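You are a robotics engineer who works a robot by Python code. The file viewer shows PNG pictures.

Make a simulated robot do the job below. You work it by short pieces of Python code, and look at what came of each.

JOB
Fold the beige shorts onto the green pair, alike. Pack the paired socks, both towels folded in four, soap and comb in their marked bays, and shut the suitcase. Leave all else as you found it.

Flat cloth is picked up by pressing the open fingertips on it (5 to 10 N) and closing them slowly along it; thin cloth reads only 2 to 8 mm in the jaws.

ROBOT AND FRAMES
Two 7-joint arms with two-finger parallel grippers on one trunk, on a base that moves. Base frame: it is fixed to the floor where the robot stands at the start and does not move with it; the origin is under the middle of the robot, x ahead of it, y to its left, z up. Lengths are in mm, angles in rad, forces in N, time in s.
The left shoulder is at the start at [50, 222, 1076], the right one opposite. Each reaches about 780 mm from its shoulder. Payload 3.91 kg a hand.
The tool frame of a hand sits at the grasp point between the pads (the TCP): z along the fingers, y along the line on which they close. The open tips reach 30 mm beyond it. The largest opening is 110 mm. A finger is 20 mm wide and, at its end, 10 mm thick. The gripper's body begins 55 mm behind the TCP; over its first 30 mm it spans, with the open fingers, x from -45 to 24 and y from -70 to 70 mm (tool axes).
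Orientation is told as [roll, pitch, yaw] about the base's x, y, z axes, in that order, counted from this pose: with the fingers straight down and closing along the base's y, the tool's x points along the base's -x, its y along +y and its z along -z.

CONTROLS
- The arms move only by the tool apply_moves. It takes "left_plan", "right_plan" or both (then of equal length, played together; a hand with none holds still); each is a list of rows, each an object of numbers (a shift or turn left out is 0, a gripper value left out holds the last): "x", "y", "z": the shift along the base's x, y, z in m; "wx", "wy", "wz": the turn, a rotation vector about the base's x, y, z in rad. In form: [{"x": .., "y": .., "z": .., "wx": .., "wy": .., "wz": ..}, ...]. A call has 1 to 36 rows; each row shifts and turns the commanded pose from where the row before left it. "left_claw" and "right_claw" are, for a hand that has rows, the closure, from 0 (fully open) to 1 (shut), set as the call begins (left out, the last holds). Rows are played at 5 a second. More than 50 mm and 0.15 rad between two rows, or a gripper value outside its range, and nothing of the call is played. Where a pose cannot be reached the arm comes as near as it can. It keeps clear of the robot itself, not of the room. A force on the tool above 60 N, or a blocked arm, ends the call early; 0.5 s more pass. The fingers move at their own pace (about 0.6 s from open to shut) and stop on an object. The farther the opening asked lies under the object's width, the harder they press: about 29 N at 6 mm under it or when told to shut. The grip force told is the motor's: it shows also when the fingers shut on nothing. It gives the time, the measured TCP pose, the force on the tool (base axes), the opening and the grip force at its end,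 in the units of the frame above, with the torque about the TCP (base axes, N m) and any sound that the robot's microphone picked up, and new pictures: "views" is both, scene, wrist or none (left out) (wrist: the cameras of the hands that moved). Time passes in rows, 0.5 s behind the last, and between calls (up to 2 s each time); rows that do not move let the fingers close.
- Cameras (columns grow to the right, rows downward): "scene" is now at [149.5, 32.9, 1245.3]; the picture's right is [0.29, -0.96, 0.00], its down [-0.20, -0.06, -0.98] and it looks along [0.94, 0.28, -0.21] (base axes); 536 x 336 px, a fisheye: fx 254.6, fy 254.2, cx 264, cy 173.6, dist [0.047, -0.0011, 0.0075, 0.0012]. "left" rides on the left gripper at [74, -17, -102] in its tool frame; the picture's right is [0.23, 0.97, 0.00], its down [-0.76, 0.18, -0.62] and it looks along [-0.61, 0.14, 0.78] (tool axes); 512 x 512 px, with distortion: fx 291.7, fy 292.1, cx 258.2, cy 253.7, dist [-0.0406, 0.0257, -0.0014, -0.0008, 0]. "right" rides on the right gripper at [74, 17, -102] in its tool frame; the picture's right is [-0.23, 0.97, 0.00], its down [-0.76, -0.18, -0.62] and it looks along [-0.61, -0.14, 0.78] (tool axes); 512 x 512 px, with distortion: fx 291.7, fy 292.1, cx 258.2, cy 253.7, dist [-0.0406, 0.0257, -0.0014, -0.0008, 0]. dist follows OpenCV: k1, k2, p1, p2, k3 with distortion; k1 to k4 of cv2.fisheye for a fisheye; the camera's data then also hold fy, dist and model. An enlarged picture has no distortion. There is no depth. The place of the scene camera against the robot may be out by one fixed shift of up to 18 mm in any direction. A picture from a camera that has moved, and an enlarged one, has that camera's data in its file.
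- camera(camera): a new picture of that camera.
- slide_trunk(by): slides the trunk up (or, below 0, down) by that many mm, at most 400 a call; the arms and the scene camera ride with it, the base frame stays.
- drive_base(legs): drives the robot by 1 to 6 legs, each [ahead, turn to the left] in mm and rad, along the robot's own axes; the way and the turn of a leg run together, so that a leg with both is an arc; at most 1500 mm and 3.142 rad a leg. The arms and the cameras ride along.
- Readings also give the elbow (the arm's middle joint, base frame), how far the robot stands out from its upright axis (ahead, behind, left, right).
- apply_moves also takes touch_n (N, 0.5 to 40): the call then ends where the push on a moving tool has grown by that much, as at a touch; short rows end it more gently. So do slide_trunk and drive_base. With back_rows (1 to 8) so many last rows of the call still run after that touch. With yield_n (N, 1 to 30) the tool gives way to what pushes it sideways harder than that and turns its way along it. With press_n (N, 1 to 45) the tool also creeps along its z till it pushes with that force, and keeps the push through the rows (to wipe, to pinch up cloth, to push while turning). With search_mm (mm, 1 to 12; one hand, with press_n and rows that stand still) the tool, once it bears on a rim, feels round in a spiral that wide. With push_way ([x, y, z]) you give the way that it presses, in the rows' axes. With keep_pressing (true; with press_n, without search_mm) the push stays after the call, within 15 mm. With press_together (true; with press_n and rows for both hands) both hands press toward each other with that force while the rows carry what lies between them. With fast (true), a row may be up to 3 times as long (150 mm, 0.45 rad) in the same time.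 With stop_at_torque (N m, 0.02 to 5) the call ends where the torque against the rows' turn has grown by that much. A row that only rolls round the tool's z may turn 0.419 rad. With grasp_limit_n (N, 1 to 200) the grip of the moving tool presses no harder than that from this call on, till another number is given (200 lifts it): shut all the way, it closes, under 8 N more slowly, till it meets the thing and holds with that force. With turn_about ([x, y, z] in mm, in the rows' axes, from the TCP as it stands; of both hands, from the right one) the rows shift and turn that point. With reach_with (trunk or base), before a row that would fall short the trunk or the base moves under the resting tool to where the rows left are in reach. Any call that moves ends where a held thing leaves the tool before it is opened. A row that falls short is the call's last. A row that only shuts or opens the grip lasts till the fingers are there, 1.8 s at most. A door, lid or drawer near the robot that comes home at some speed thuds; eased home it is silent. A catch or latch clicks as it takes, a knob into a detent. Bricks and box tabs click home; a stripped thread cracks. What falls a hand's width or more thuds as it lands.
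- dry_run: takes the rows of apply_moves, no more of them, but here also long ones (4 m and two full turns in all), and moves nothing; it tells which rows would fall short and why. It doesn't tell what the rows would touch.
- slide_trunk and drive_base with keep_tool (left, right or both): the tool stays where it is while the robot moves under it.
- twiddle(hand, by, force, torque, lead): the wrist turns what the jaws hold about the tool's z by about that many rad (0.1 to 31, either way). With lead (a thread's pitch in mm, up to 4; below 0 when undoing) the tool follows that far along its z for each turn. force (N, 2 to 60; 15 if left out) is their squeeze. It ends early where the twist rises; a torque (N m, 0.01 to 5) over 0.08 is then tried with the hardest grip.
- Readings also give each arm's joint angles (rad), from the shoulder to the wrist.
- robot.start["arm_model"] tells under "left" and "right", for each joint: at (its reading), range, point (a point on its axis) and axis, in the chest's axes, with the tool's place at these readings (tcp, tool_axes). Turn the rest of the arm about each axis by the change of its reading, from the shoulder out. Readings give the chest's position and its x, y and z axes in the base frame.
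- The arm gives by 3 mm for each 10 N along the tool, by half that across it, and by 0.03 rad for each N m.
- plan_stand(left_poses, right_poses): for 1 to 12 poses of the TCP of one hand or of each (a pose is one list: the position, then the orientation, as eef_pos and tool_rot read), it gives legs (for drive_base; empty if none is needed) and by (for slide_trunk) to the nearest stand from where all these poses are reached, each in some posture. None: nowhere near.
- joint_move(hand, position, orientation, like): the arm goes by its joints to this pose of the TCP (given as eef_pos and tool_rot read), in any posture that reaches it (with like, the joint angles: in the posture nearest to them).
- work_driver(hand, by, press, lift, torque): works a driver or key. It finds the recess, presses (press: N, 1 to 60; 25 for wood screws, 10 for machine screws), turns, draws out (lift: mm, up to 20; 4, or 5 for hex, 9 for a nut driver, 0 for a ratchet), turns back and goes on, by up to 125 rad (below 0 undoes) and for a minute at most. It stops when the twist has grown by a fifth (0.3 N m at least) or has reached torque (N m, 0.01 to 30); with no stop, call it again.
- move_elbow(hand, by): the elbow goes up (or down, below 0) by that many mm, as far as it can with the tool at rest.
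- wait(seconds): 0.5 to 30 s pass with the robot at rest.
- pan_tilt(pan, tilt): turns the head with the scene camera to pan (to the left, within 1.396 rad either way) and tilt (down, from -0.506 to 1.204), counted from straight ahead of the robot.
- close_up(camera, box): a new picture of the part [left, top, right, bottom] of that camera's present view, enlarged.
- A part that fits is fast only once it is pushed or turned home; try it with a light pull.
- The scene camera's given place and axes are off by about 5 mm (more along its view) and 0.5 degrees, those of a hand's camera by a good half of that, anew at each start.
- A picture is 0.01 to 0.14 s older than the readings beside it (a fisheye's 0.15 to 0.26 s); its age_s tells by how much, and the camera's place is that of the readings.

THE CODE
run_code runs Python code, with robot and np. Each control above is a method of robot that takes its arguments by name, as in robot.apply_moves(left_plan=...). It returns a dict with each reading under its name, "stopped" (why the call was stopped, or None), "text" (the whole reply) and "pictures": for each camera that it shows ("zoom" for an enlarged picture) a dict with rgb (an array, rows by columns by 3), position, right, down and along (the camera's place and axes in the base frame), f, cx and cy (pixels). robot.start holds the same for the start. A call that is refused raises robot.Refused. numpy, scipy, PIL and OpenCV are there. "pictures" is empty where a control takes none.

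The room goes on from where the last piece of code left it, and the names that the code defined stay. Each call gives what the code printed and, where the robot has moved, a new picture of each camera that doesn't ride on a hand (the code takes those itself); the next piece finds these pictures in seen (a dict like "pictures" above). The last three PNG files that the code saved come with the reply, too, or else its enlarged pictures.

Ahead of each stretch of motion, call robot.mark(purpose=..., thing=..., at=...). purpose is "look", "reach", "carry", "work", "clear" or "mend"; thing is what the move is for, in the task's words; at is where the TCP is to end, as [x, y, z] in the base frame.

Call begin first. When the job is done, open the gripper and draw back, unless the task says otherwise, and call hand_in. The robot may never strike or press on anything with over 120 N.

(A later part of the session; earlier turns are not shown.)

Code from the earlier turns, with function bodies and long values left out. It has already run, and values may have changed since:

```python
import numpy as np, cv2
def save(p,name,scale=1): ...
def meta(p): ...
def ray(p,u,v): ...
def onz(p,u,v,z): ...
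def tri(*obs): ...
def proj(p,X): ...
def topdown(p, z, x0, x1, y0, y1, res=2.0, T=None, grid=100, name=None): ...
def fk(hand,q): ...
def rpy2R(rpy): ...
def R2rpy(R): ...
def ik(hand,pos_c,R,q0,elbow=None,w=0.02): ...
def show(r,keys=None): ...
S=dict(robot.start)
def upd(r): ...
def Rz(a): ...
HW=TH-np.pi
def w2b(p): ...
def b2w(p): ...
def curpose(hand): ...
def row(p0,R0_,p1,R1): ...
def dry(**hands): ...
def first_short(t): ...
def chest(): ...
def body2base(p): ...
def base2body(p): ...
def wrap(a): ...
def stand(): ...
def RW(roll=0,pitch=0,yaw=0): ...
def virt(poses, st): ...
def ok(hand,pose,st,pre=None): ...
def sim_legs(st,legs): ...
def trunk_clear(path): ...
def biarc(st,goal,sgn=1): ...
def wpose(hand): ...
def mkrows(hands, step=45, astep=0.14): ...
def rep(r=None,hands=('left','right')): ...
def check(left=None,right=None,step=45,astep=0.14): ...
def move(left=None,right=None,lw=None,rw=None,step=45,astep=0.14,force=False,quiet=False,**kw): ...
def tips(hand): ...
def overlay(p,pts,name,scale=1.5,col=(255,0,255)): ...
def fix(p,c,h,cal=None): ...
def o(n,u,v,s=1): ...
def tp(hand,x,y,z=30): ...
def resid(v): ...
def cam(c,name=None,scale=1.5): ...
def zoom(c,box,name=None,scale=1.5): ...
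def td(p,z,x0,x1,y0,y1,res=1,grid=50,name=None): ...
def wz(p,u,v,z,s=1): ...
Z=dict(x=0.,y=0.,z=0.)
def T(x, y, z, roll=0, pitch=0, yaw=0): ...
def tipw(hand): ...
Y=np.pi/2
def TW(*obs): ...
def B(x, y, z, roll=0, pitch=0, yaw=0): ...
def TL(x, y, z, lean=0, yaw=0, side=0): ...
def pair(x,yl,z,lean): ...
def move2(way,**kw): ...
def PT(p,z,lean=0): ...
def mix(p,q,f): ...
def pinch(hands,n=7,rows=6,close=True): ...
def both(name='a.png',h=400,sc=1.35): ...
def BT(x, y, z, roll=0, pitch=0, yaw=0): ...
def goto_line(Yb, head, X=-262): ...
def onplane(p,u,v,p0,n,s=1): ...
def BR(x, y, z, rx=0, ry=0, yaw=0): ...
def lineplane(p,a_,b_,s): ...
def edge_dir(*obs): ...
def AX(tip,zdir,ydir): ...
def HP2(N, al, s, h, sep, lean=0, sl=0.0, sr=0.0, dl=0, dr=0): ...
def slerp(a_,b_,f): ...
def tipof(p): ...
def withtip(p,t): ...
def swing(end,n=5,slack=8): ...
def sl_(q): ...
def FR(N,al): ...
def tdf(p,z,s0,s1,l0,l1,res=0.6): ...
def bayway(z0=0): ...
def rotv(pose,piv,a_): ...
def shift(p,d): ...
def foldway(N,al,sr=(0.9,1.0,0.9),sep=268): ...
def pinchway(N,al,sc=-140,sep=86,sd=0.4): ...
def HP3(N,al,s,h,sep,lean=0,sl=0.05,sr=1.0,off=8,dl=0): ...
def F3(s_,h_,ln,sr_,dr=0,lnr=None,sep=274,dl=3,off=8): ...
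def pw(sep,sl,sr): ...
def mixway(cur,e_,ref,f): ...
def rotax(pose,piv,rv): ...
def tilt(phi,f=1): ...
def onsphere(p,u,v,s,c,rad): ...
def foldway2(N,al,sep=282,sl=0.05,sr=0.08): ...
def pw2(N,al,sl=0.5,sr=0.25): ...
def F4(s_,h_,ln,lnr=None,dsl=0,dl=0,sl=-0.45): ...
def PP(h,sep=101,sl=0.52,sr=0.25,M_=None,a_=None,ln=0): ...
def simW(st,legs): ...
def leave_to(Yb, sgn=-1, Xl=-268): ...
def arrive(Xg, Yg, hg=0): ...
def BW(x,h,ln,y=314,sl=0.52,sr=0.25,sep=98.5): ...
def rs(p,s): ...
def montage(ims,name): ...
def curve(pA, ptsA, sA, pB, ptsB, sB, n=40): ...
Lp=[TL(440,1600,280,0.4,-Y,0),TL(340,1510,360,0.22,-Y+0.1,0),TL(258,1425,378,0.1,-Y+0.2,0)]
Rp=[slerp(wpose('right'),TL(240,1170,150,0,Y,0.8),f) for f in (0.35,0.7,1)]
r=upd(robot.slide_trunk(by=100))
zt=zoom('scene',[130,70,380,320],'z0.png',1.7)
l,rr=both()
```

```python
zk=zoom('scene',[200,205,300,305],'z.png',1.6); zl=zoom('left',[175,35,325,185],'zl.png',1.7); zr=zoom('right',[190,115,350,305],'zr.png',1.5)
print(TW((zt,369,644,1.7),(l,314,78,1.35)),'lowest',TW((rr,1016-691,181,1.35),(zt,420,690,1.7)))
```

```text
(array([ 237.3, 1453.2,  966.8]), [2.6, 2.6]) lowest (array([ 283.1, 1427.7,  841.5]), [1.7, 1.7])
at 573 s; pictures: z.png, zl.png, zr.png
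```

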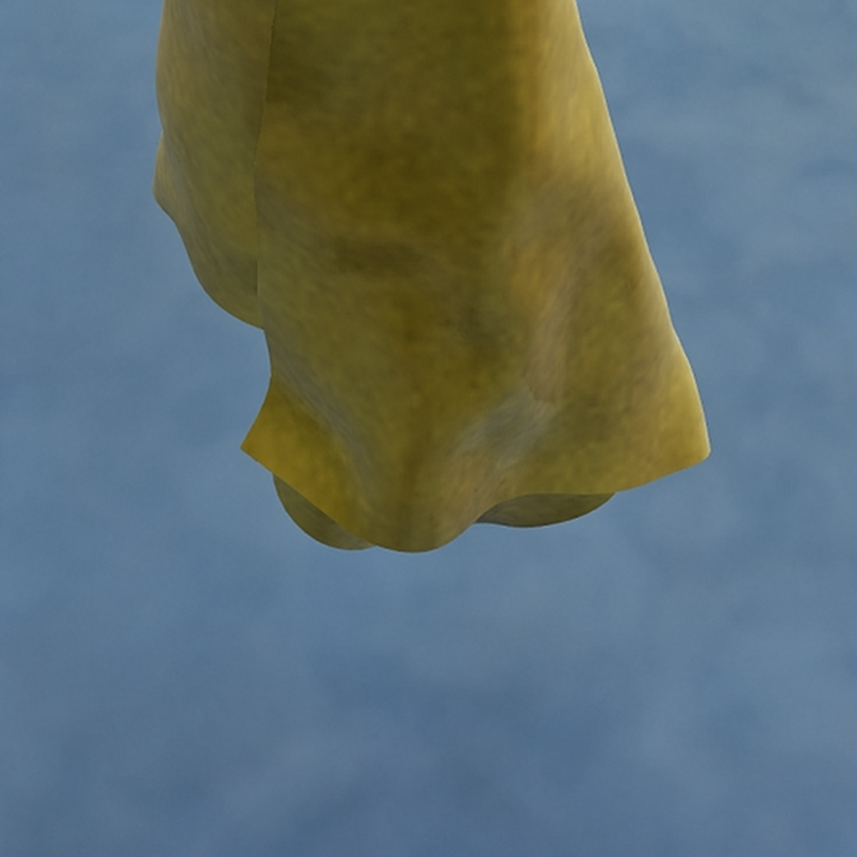

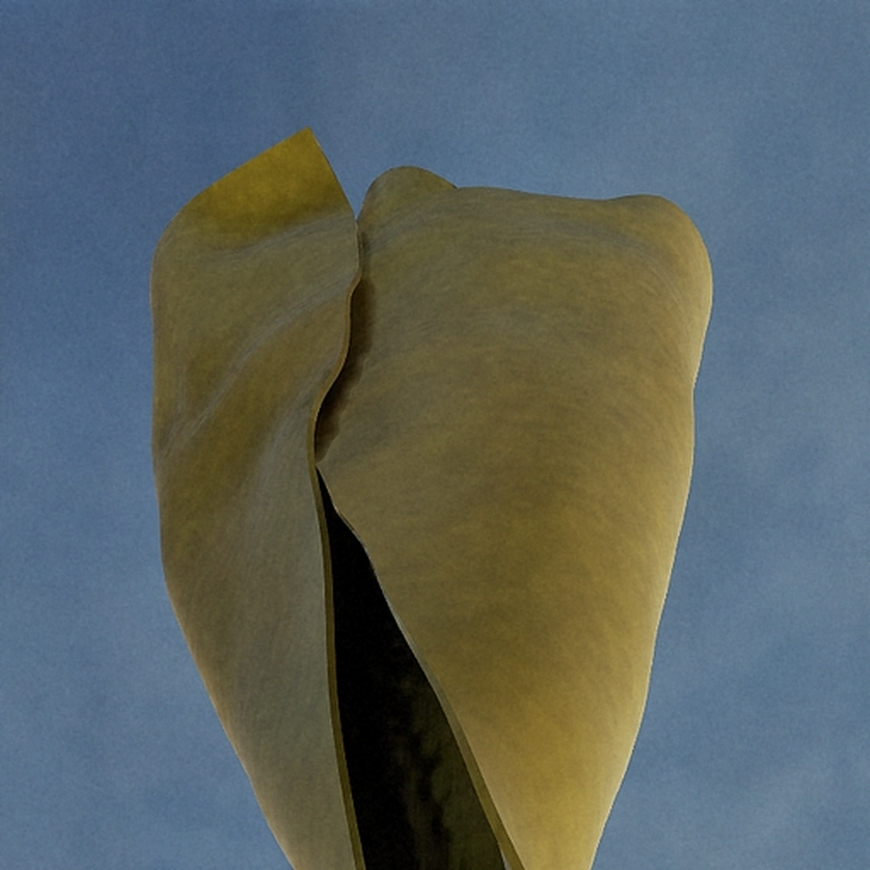

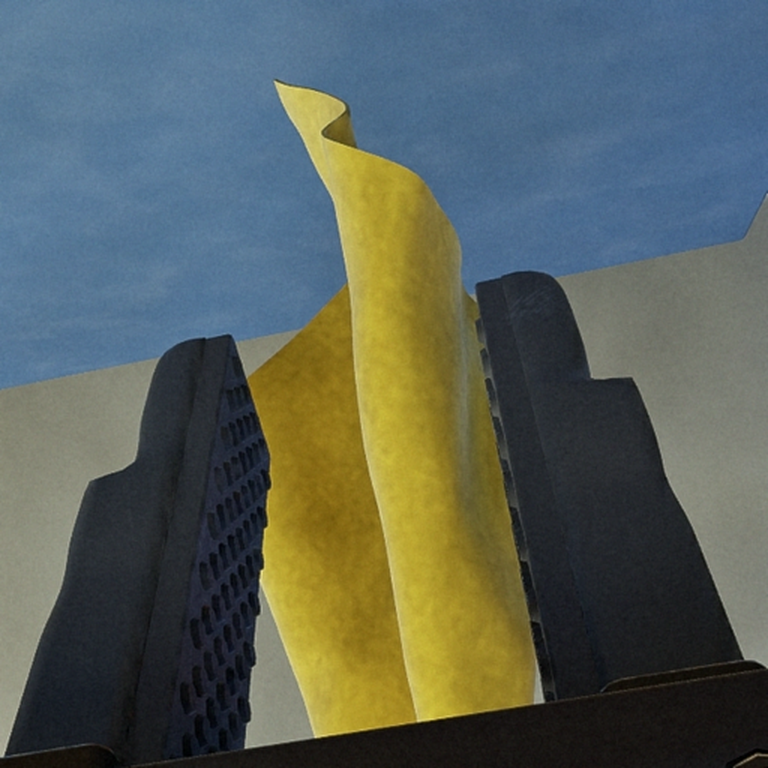

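```python
P0,e_=TW((zk,241,450,1.6),(zl,308,127,1.7)); print(P0,e_)
eb=edge_dir((zk,(241,450),(345,528),1.6),(zl,(308,127),(210,187),1.7)); eu=edge_dir((zk,(241,450),(271,378),1.6),(zl,(308,127),(357,218),1.7)); print(eb,eu,eb@eu)
for X_,e_ in curve(zl,[(308,127),(260,155),(210,187),(170,222),(152,270)],1.7,zk,[(241,450),(300,492),(345,528),(380,547),(420,552),(460,535),(490,505)],1.6,10): print('bottom',np.round(X_-P0,1),e_)
for X_,e_ in curve(zl,[(330,165),(357,218),(358,270),(345,350)],1.7,zk,[(241,450),(260,412),(271,378),(265,330),(258,270),(256,170),(270,50)],1.6,10): print('up',np.round(X_-P0,1),e_)
```

```text
[ 231.9 1452.1  975.2] [3.5, 3.5]
[0.62 0.77 0.17] [ 0.66 -0.44  0.61] 0.1741
bottom [0. 0. 0.] [3.5, 3.5]
bottom [-8.7 -4.1 14.3] [0.8, 0.8]
bottom [-16.2 -12.   17. ] [0.0, 0.0]
bottom [-21.5 -21.6  11.1] [0.1, 0.1]
bottom [-22.2 -34.6  -6.2] [0.0, 0.0]
up [ 5.9 -2.1 -7. ] [0.4, 0.4]
up [13.9 -7.6 -2.4] [0.1, 0.1]
up [ 13.8 -11.   35.2] [0.1, 0.1]
up [ 10.6 -15.1  88.9] [0.2, 0.2]
at 573 s; pictures: none, as the robot has not moved
```

```python
robot.mark(purpose='reach',thing='yellow towel, its second corner',at=w2b([262,1385,975]).tolist())
Lp=[TL(256,1428,478,0.09,-0.5,0),TL(254,1432,478,0.07,0.4,0),TL(252,1436,478,0.06,1.25,0)]
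Rp=[slerp(wpose('right'),TL(235,1275,222,0,Y,1.3),f) for f in (0.2,0.6,1)]
print(check(Lp,Rp))
r=move(Lp,Rp,step=35,astep=0.11)
zk=zoom('scene',[190,180,320,310],'z.png',1.6); zl=zoom('left',[175,25,335,185],'zl.png',1.6); zr=zoom('right',[140,90,380,330],'zr.png',1.6)
```

```text
every row is in reach
  > left joints allow a turn about the tool's z of: [5.411, -1.047]
  > right joints allow a turn about the tool's z of: [4.712, -1.571]
left W [ 250.7 1436.  1287.1] rpy [-0.06 -0.02  1.25] F [ 0.2 -4.5 -3.5] w 1.6 g 29.0 elb [  63. 1665. 1457.] q [ 2.45  0.15 -2.02  1.33  2.41 -1.54  2.21]
right W [ 234.3 1245.8 1010.1] rpy [ 0.01 -1.3   1.56] F [ 2.9 -2.1 -1.6] w 29.8 g 0.1 elb [ -13.  933. 1138.] q [ 0.81  1.11 -1.16  1.68  2.62 -0.98 -1.69]
stand [-1.806110e+02  1.412433e+03  1.100000e-02  1.234400e+03]
at 579 s; pictures: scene, z.png, zl.png, zr.png
```

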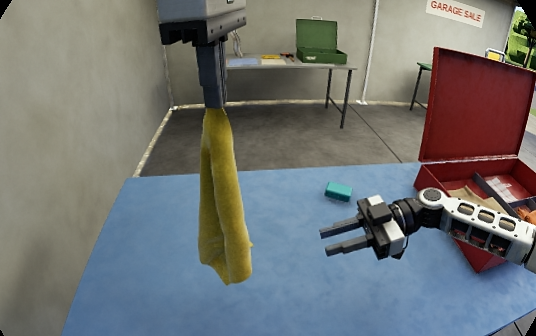

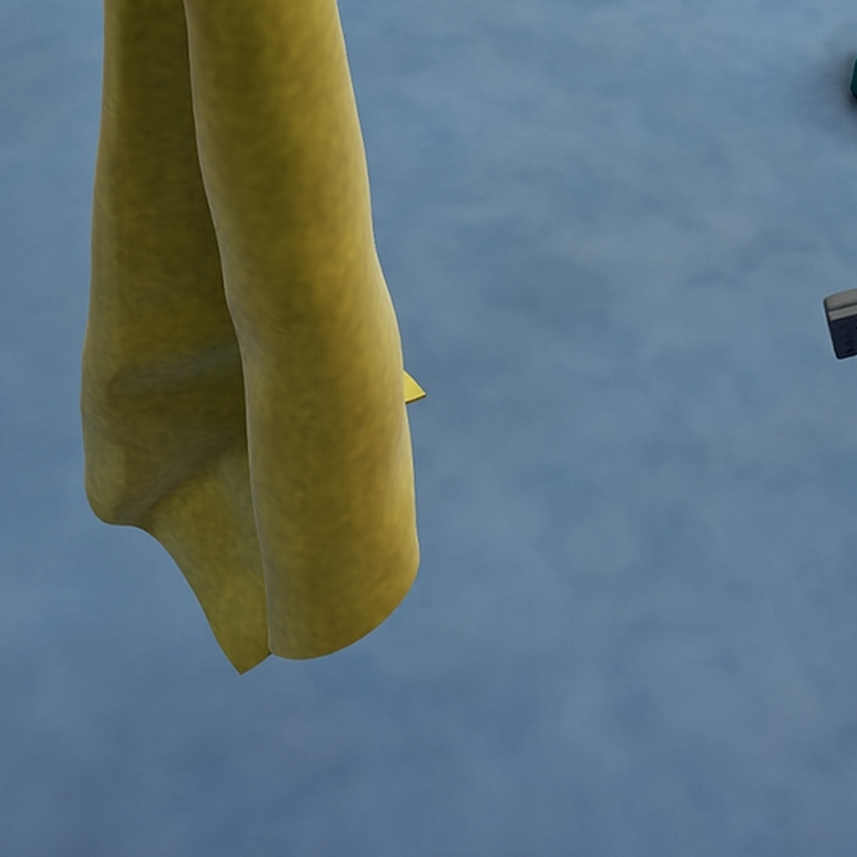

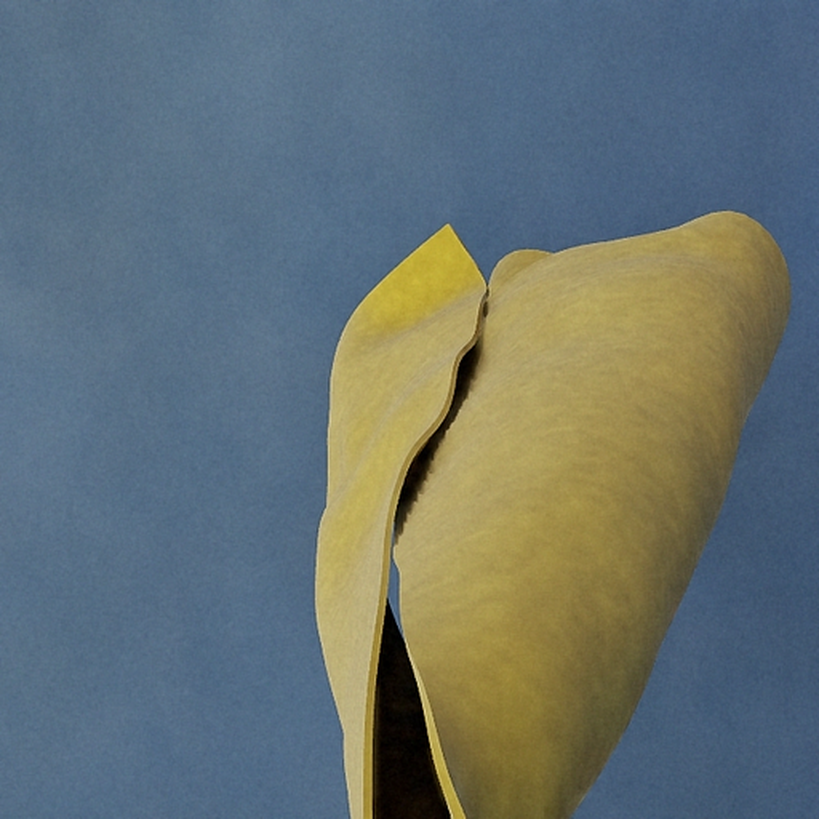

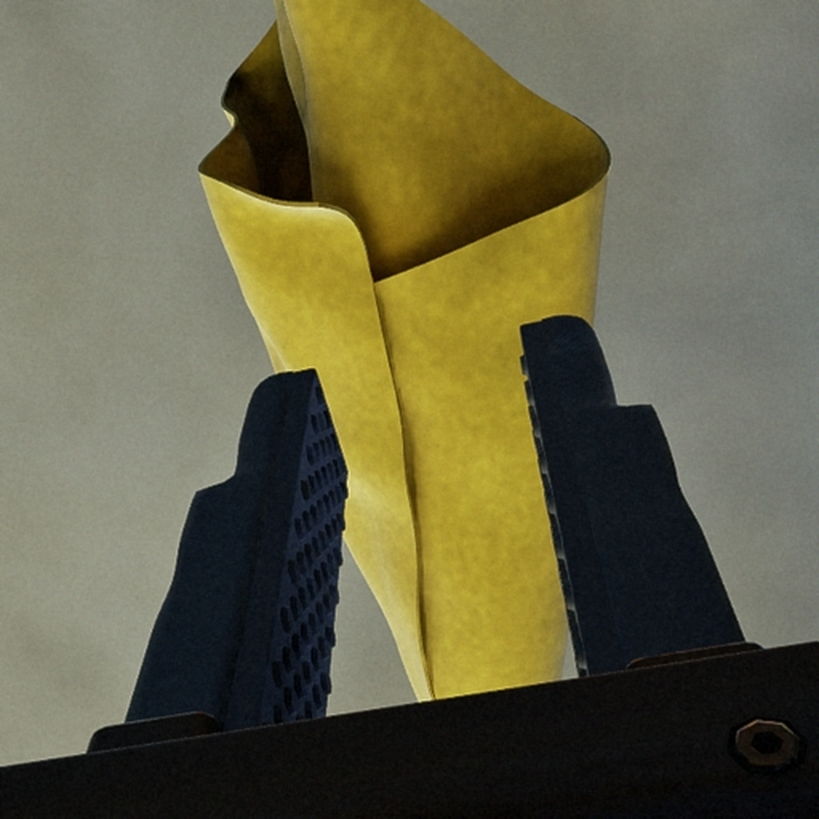

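```python
zl=zoom('left',[215,45,315,145],'zl.png',1.5); zr=zoom('right',[185,115,305,235],'zr.png',1.6); zk=zoom('scene',[225,215,285,275],'z.png',1.2)
```

```text
at 580 s; pictures: zl.png, zr.png, z.png
```

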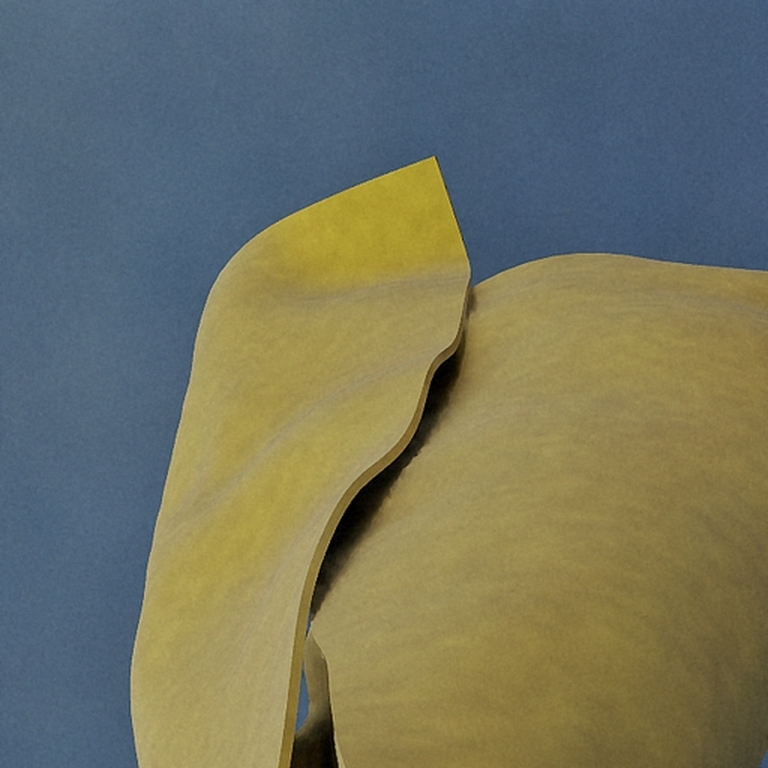

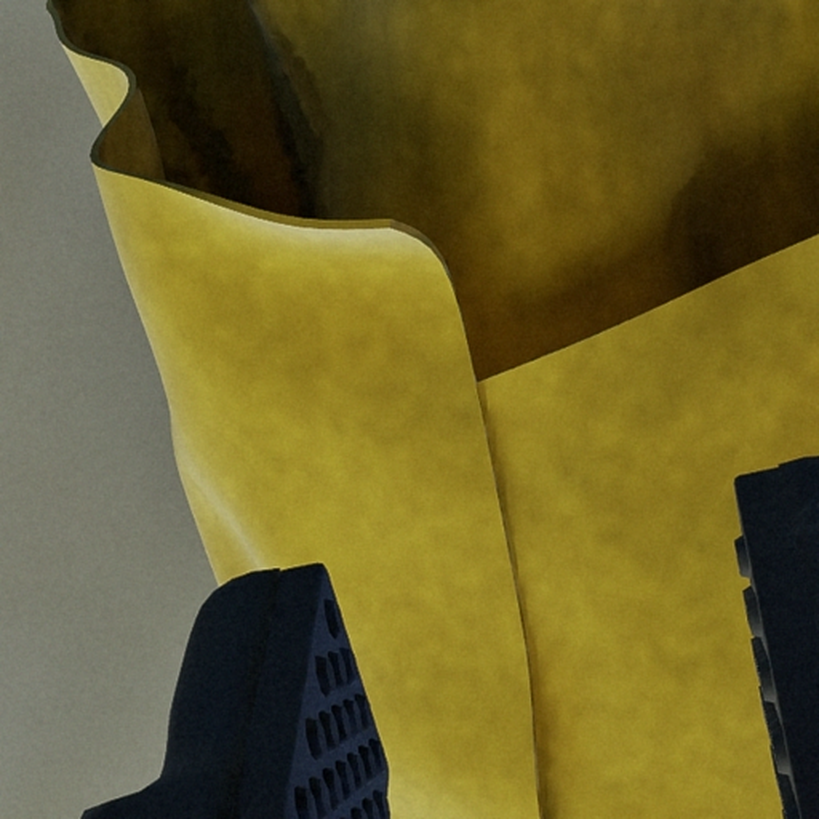

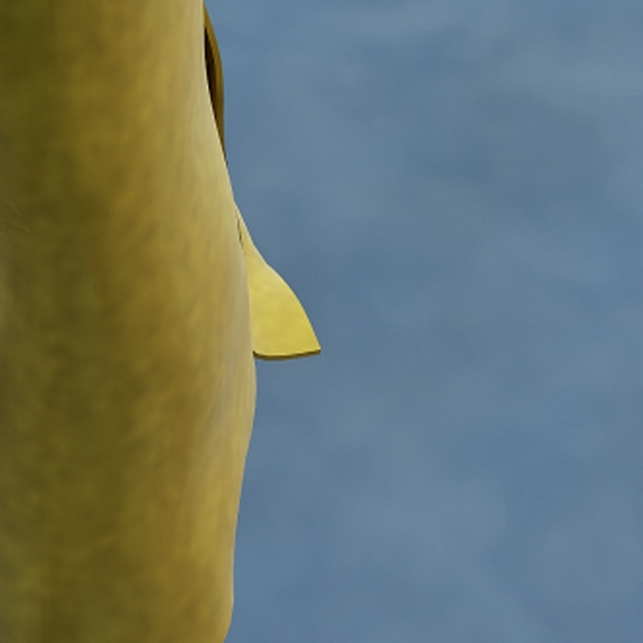

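```python
P0,e_=TW((zl,435,156,1.5),(zr,392,223,1.6),(zk,321,351,1.2)); print(P0,e_,TW((zl,435,156,1.5),(zr,392,223,1.6)))
P1=TW((zl,435,156,1.5),(zr,392,223,1.6))[0]
for X_,e_ in curve(zr,[(350,224),(290,220),(230,203),(160,180),(95,160)],1.6,zl,[(435,156),(360,184),(300,210),(250,240),(215,280),(198,330),(185,400)],1.5,10): print('bottom',np.round(X_-P1,1),e_)
for X_,e_ in curve(zr,[(425,236),(448,275),(470,350),(490,450),(515,570),(535,720)],1.6,zl,[(435,156),(452,210),(470,265),(467,320),(440,360),(410,435),(350,490),(315,570)],1.5,10): print('up',np.round(X_-P1,1),e_)
print('other lobe lower edge',wz(zr,480,382,P1[2]+10,1.6)-P1, onplane(zr,480,382,w2b(P1+[0,20,0]),Rz(HW)@[0,1,0],1.6)-P1)
```

```text
[ 256.1 1396.7  975.4] [3.3, 1.2, 3.3] (array([ 256.3, 1400. ,  975. ]), [0.9, 0.9])
bottom [ 4.9  0.9 -1.1] [0.2, 0.2]
bottom [12.6  2.7 -3.2] [0.1, 0.1]
bottom [20.1  5.  -7. ] [0.1, 0.1]
bottom [ 29.3   8.5 -11.8] [0.0, 0.0]
bottom [ 38.8  14.8 -16.2] [0.0, 0.0]
up [-3.3 13.1  3. ] [0.0, 0.0]
up [-4.5 14.4  8.7] [0.5, 0.5]
up [-5.  13.  18.9] [0.8, 0.8]
up [-5.2 11.2 32.5] [0.5, 0.5]
up [-5.3  9.  49.3] [0.3, 0.3]
up [-4.5  2.2 69.7] [0.0, 0.0]
other lobe lower edge [ -18.4 -106.1   10. ] [-5.5 20.  24.1]
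at 580 s; pictures: none, as the robot has not moved
```

```python
P0=np.array([256.2,1399,975.2]); f1=np.array([0.64,0.75,-0.1]); f1/=np.linalg.norm(f1); n1=np.array([0.42,-0.25,0.87]); n1-=f1*(f1@n1); n1/=np.linalg.norm(n1); x1=np.cross(-n1,f1); print(n1,x1)
G=P0+20*f1+3*x1-1*n1
Rp=[slerp(wpose('right'),AX(G-110*f1,f1,-n1),0.6),AX(G-62*f1,f1,-n1)]
print(check(None,Rp+[AX(G,f1,-n1)]))
r=move(None,Rp,rw=25,step=30,astep=0.13)
zl=zoom('left',[205,10,335,140],'zl.png',1.5); zr=zoom('right',[160,80,370,290],'zr.png',1.6); zk=zoom('scene',[225,205,305,285],'z.png',1.3)
```

```text
[ 0.42461416 -0.24616866  0.87126564] [ 0.63453711 -0.60551526 -0.4803269 ]
every row is in reach
  > right joints allow a turn about the tool's z of: [6.283, -0.873]
right W [ 211.6 1343.3  980.5] rpy [-1.46 -0.5   2.38] F [ 3.5 -0.7 -3.2] w 24.8 g 0.0 elb [ -70.  963. 1051.] q [ 0.24  0.92 -0.97  2.12  2.1   0.16 -2.46]
stand [-1.807090e+02  1.412452e+03  1.100000e-02  1.234600e+03]
at 583 s; pictures: scene, zl.png, zr.png, z.png
```

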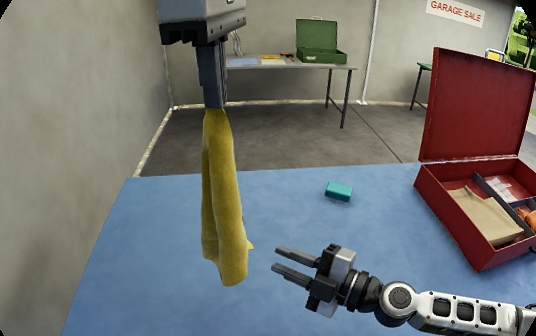

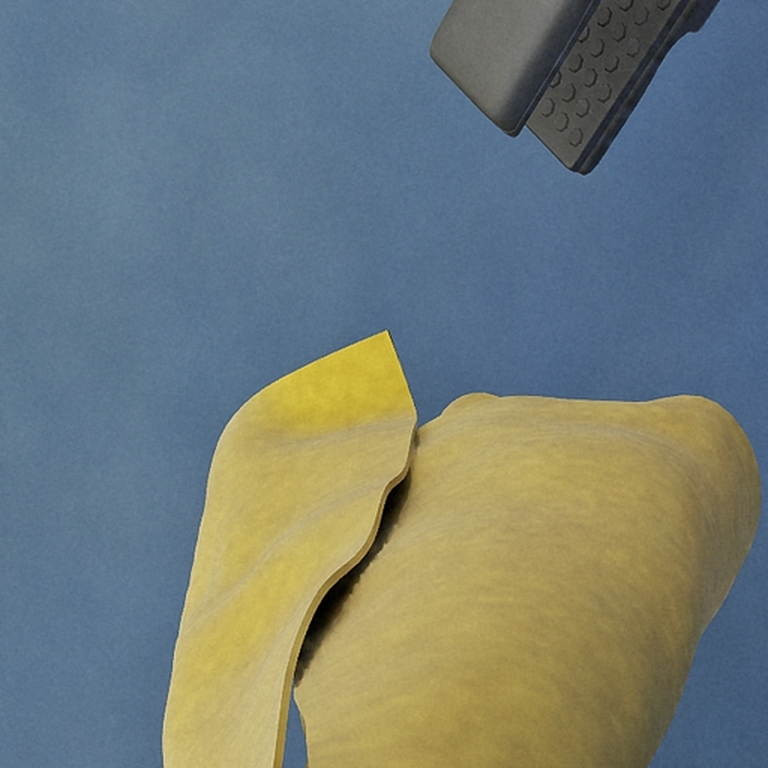

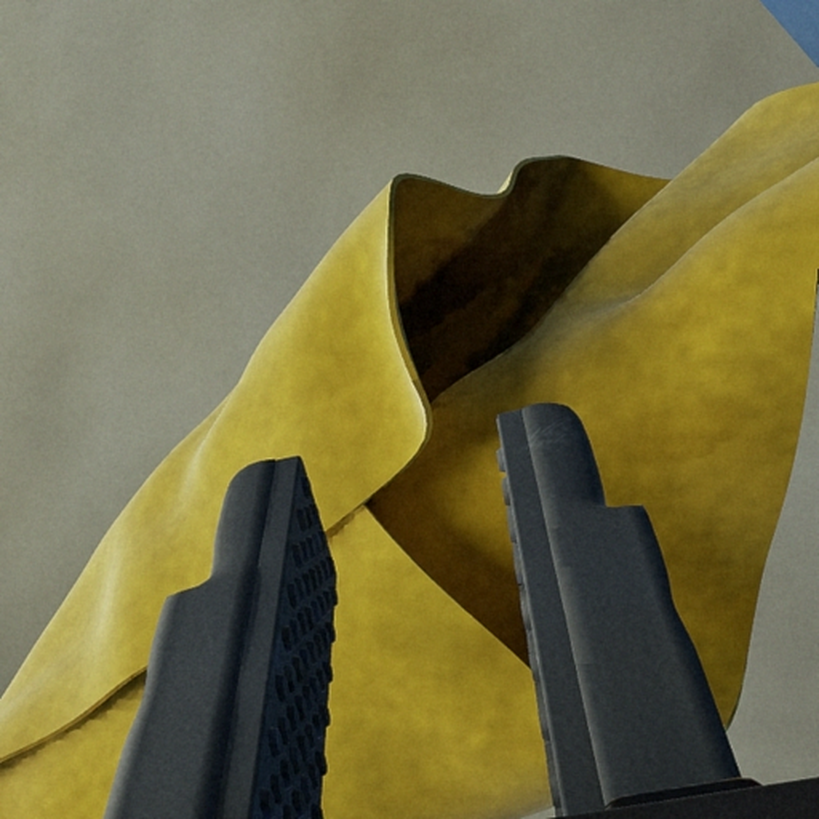

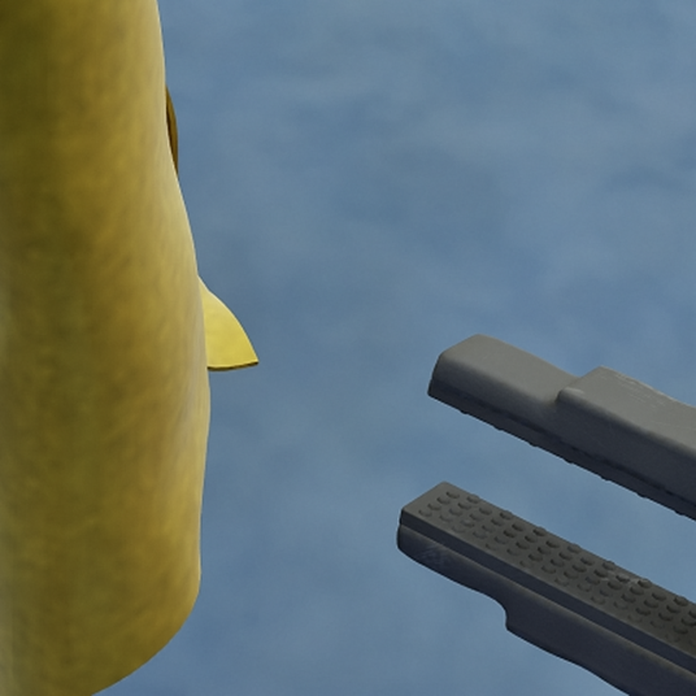

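```python
Pn,e_=TW((zl,387,330,1.5),(zr,416,380,1.6),(zk,258,363,1.3)); Pn2,e2_=TW((zl,387,330,1.5),(zr,416,380,1.6)); print(Pn,e_,Pn2,e2_,P0)
if np.linalg.norm(Pn2-P0)<10:
    G=Pn2+21*f1+3*x1-2*n1
    r=move(None,[AX(G-25*f1,f1,-n1),AX(G,f1,-n1)],step=[19,9],quiet=True)
    zr0=zoom('right',[160,110,370,320],'zr0.png',1.3); zl0=zoom('left',[205,10,335,140],'zl0.png',1.3)
    r=upd(robot.apply_moves(right_plan=[Z]*3,right_claw=1,grasp_limit_n=200)); rep(r,['right'])
    zr=zoom('right',[160,110,370,320],'zr.png',1.3)
```

```text
[ 257.3 1397.9  974.8] [2.9, 2.0, 3.4] [ 257.6 1400.9  974.6] [1.1, 1.1] [ 256.2 1399.   975.2]
  > right joints allow a turn about the tool's z of: [6.283, -1.222]
right W [ 252.3 1392.4  971.8] rpy [-1.46 -0.5   2.39] F [ 2.7 -1.9 -2.9] w 1.9 g 28.6 elb [  -9. 1000. 1039.] q [ 0.51  0.76 -1.19  1.96  2.26  0.23 -2.56]
stand [-1.807280e+02  1.412354e+03  1.100000e-02  1.234400e+03]
at 586 s; pictures: scene, zr0.png, zl0.png, zr.png
```

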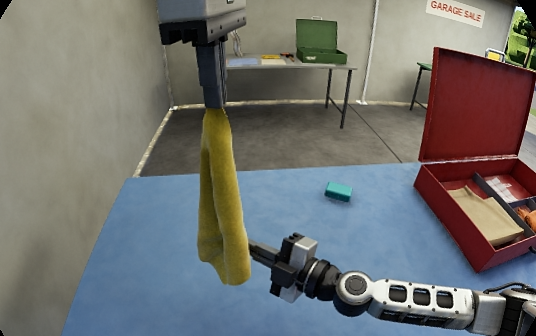

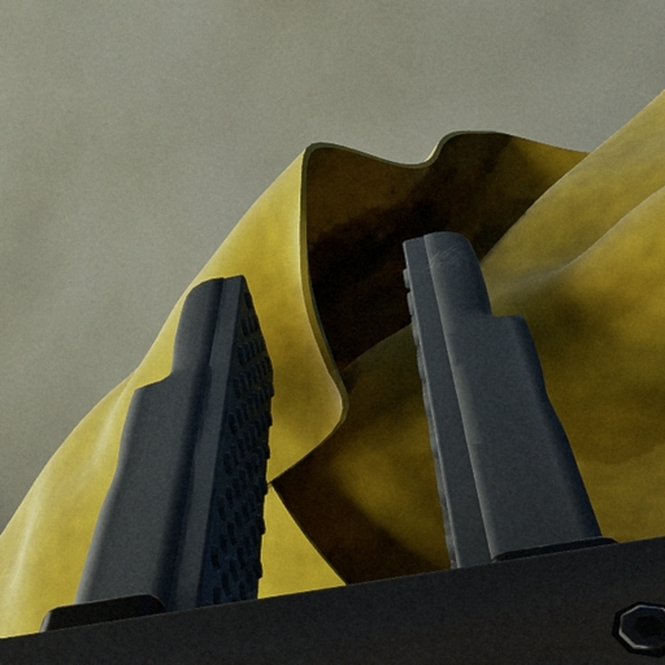

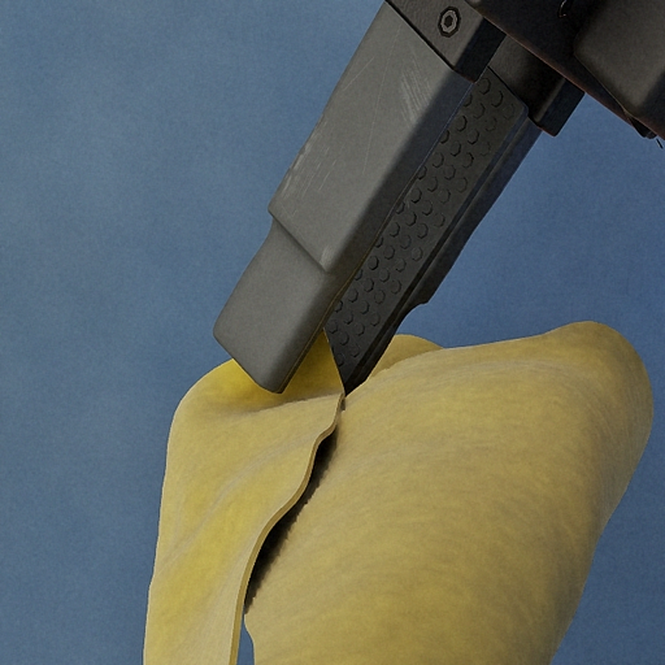

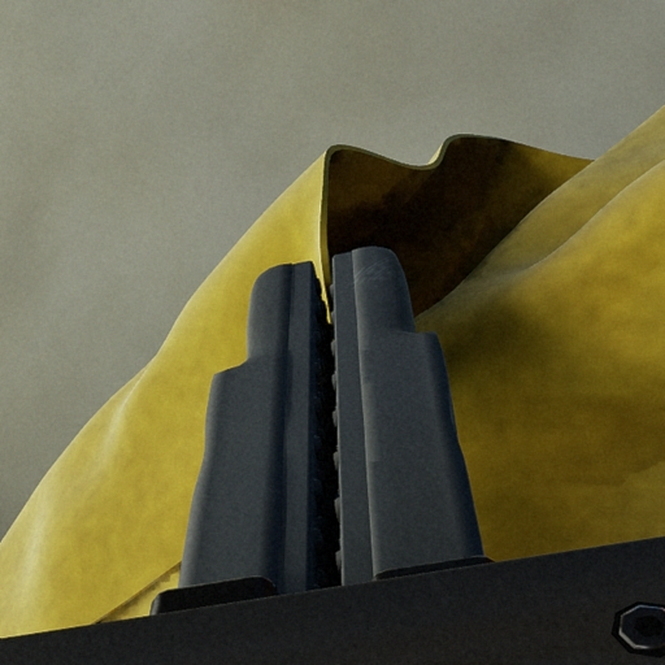

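```python
al=0.55; N1=(335,1450); d3=np.array([np.cos(al),np.sin(al),0]); l3=np.array([-d3[1],d3[0],0])
end=HP2(N1,al,0,420,274,0.25,0.25,0.55)
way=swing(end,6,18)
robot.mark(purpose='work',thing='yellow towel, spreading it between both hands',at=w2b(end[0][0]).tolist())
print(check([w_[0] for w_ in way],[w_[1] for w_ in way],35))
r=move2(way,step=35,astep=0.13)
zt=zoom('scene',[110,40,390,320],'z0.png',1.7); l,rr=both()
```

```text
every row is in reach
  > left joints allow a turn about the tool's z of: [2.967, -3.142]
  > right joints allow a turn about the tool's z of: [4.887, -1.222]
left W [ 253.5 1569.6 1226.8] rpy [ 0.26 -0.25 -1.08] F [-0.3  3.4 -0.4] w 1.6 g 29.4 elb [  42. 1832. 1373.] q [ 2.25  0.78 -1.81  1.92  1.84 -1.41  0.06]
right W [ 409.9 1316.6 1224.3] rpy [-0.29 -0.53  2.27] F [ 1.8  0.  -2. ] w 1.6 g 28.9 elb [ 153. 1144. 1322.] q [ 1.89  0.23 -1.8   0.54  2.45 -1.65 -1.8 ]
stand [-1.806110e+02  1.412433e+03  1.100000e-02  1.235300e+03]
at 591 s; pictures: scene, z0.png, a.png
```

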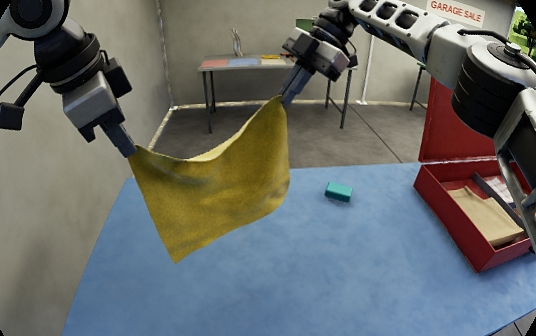

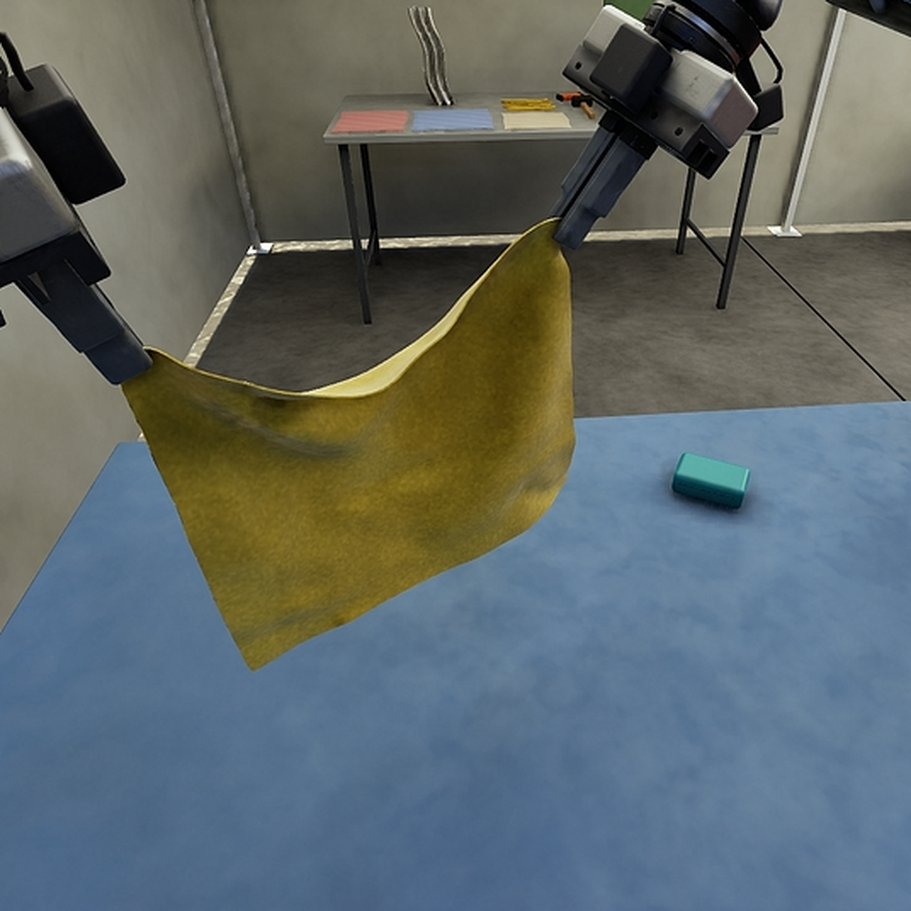

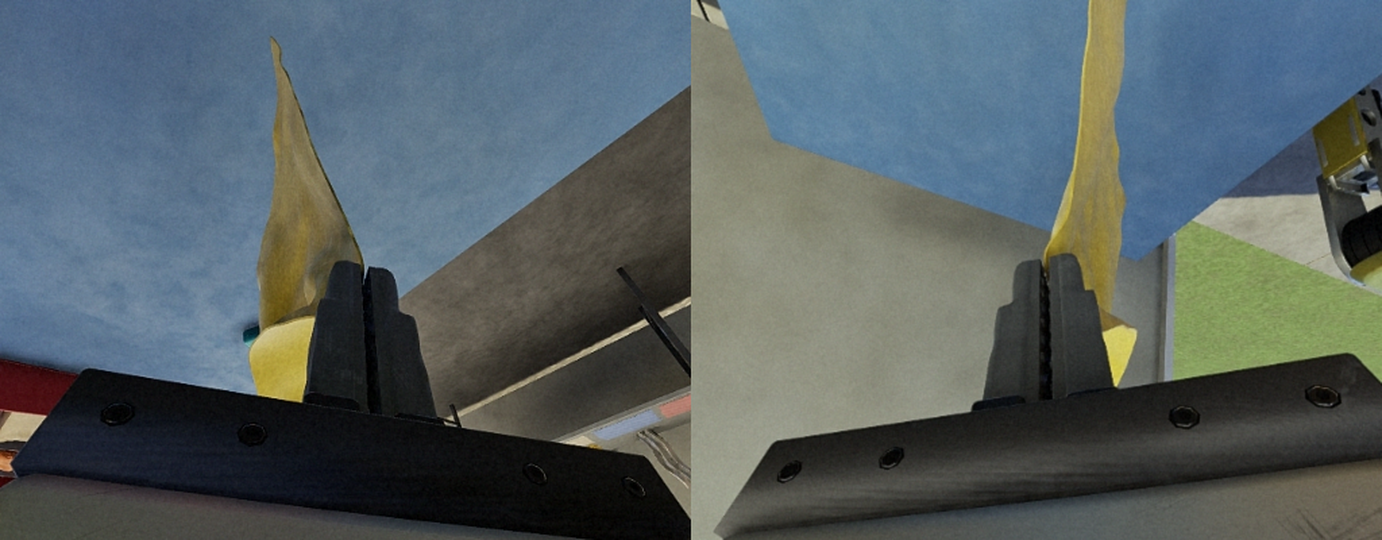

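```python
tl,tr=tipof(wpose('left')),tipof(wpose('right'))
Xm,e_=TW((zt,365,396,1.7),(l,250,352,1.35),(rr,1137-691,330,1.35)); print(sl_(Xm),e_,np.linalg.norm(Xm-tl)+np.linalg.norm(Xm-tr))
Xm,e_=TW((l,250,352,1.35),(rr,1137-691,330,1.35)); print(sl_(Xm),e_,np.linalg.norm(Xm-tl)+np.linalg.norm(Xm-tr))
Xb,e_=TW((zt,252,671,1.7),(l,273,37,1.35)); print(sl_(Xb),e_,np.linalg.norm(Xb-tl))
print(sl_(tl),sl_(tr))
```

```text
[-34.4  28.5 375.2] [1.7, 2.4, 1.3] 297.5511447585723
[-34.6  30.8 374.6] [1.4, 1.4] 298.1680688298839
[-13.5 135.5 175.9] [3.7, 3.7] 244.14265195592287
[2.000e-01 1.370e+02 4.197e+02] [ 4.000e-01 -1.373e+02  4.205e+02]
at 591 s; pictures: none, as the robot has not moved
```

```python
r=move2([HP2(N1,al,-10,400,301,0.25,0.25,0.5)],step=10)
zt=zoom('scene',[110,60,360,310],'z0.png',1.7); l,rr=both()
```

```text
> left joints allow a turn about the tool's z of: [3.142, -2.967]
  > right joints allow a turn about the tool's z of: [4.887, -1.222]
left W [ 237.1 1575.4 1208.1] rpy [ 0.26 -0.24 -1.09] F [0.6 4.  0. ] w 1.6 g 29.0 elb [  33. 1843. 1369.] q [ 2.27  0.83 -1.85  2.02  1.81 -1.38  0.09]
right W [ 406.1 1300.8 1203.7] rpy [-0.29 -0.48  2.26] F [ 2.3  1.6 -0.7] w 1.6 g 29.2 elb [ 147. 1112. 1320.] q [ 1.89  0.34 -1.81  0.73  2.4  -1.55 -1.77]
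stand [-1.806110e+02  1.412433e+03  1.100000e-02  1.234800e+03]
at 593 s; pictures: scene, z0.png, a.png
```

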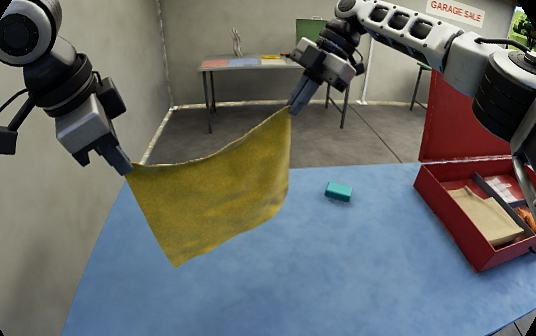

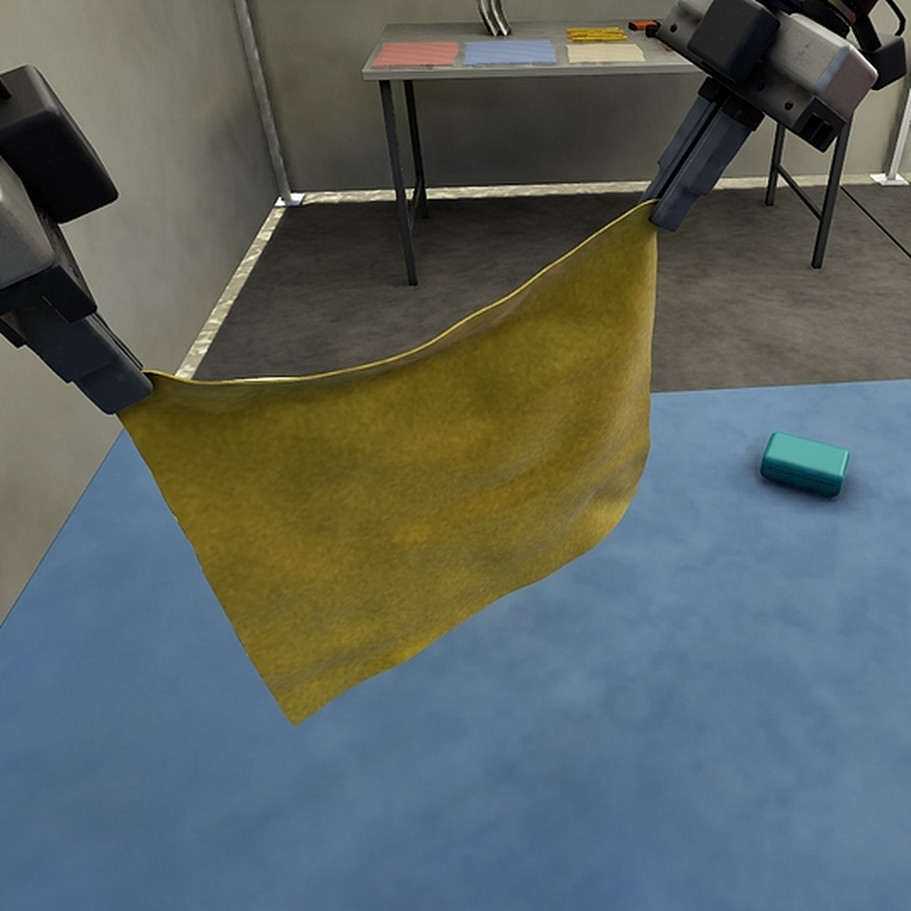

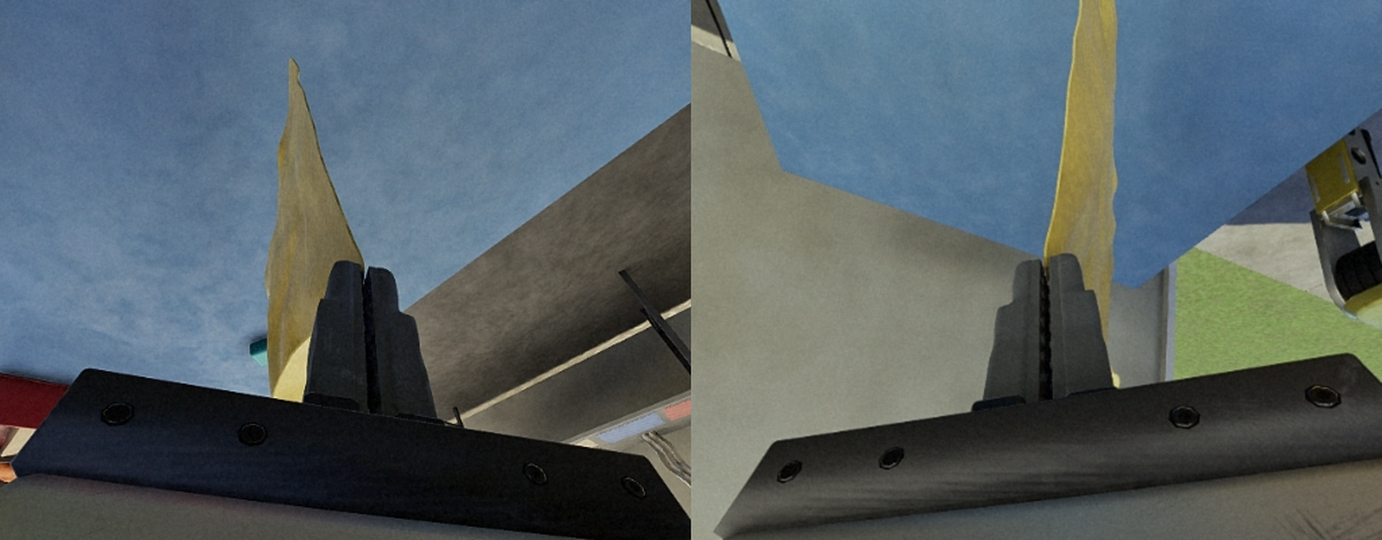

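```python
zk=zoom('scene',[230,150,320,240],'z.png',1.5); zl=zoom('left',[150,20,310,310],'zl.png',1.6)
Xb,e_=TW((zt,296,724,1.7),(l,292,58,1.35)); print(sl_(Xb),e_)
for uv in [(400,662),(520,590),(600,545),(640,485),(651,400)]:
    print(uv,sl_(onplane(zt,*uv,w2b(np.array([N1[0],N1[1],0])-20*d3),Rz(HW)@d3,1.7)))
```

```text
[ -4.7 132.2 120.6] [0.4, 0.4]
(400, 662) [-20.   61.3 144.2]
(520, 590) [-20.  -35.6 147.5]
(600, 545) [ -20.  -110.2  146.7]
(640, 485) [ -20.  -148.6  188.7]
(651, 400) [ -20.  -153.5  267.7]
at 594 s; pictures: z.png, zl.png
```

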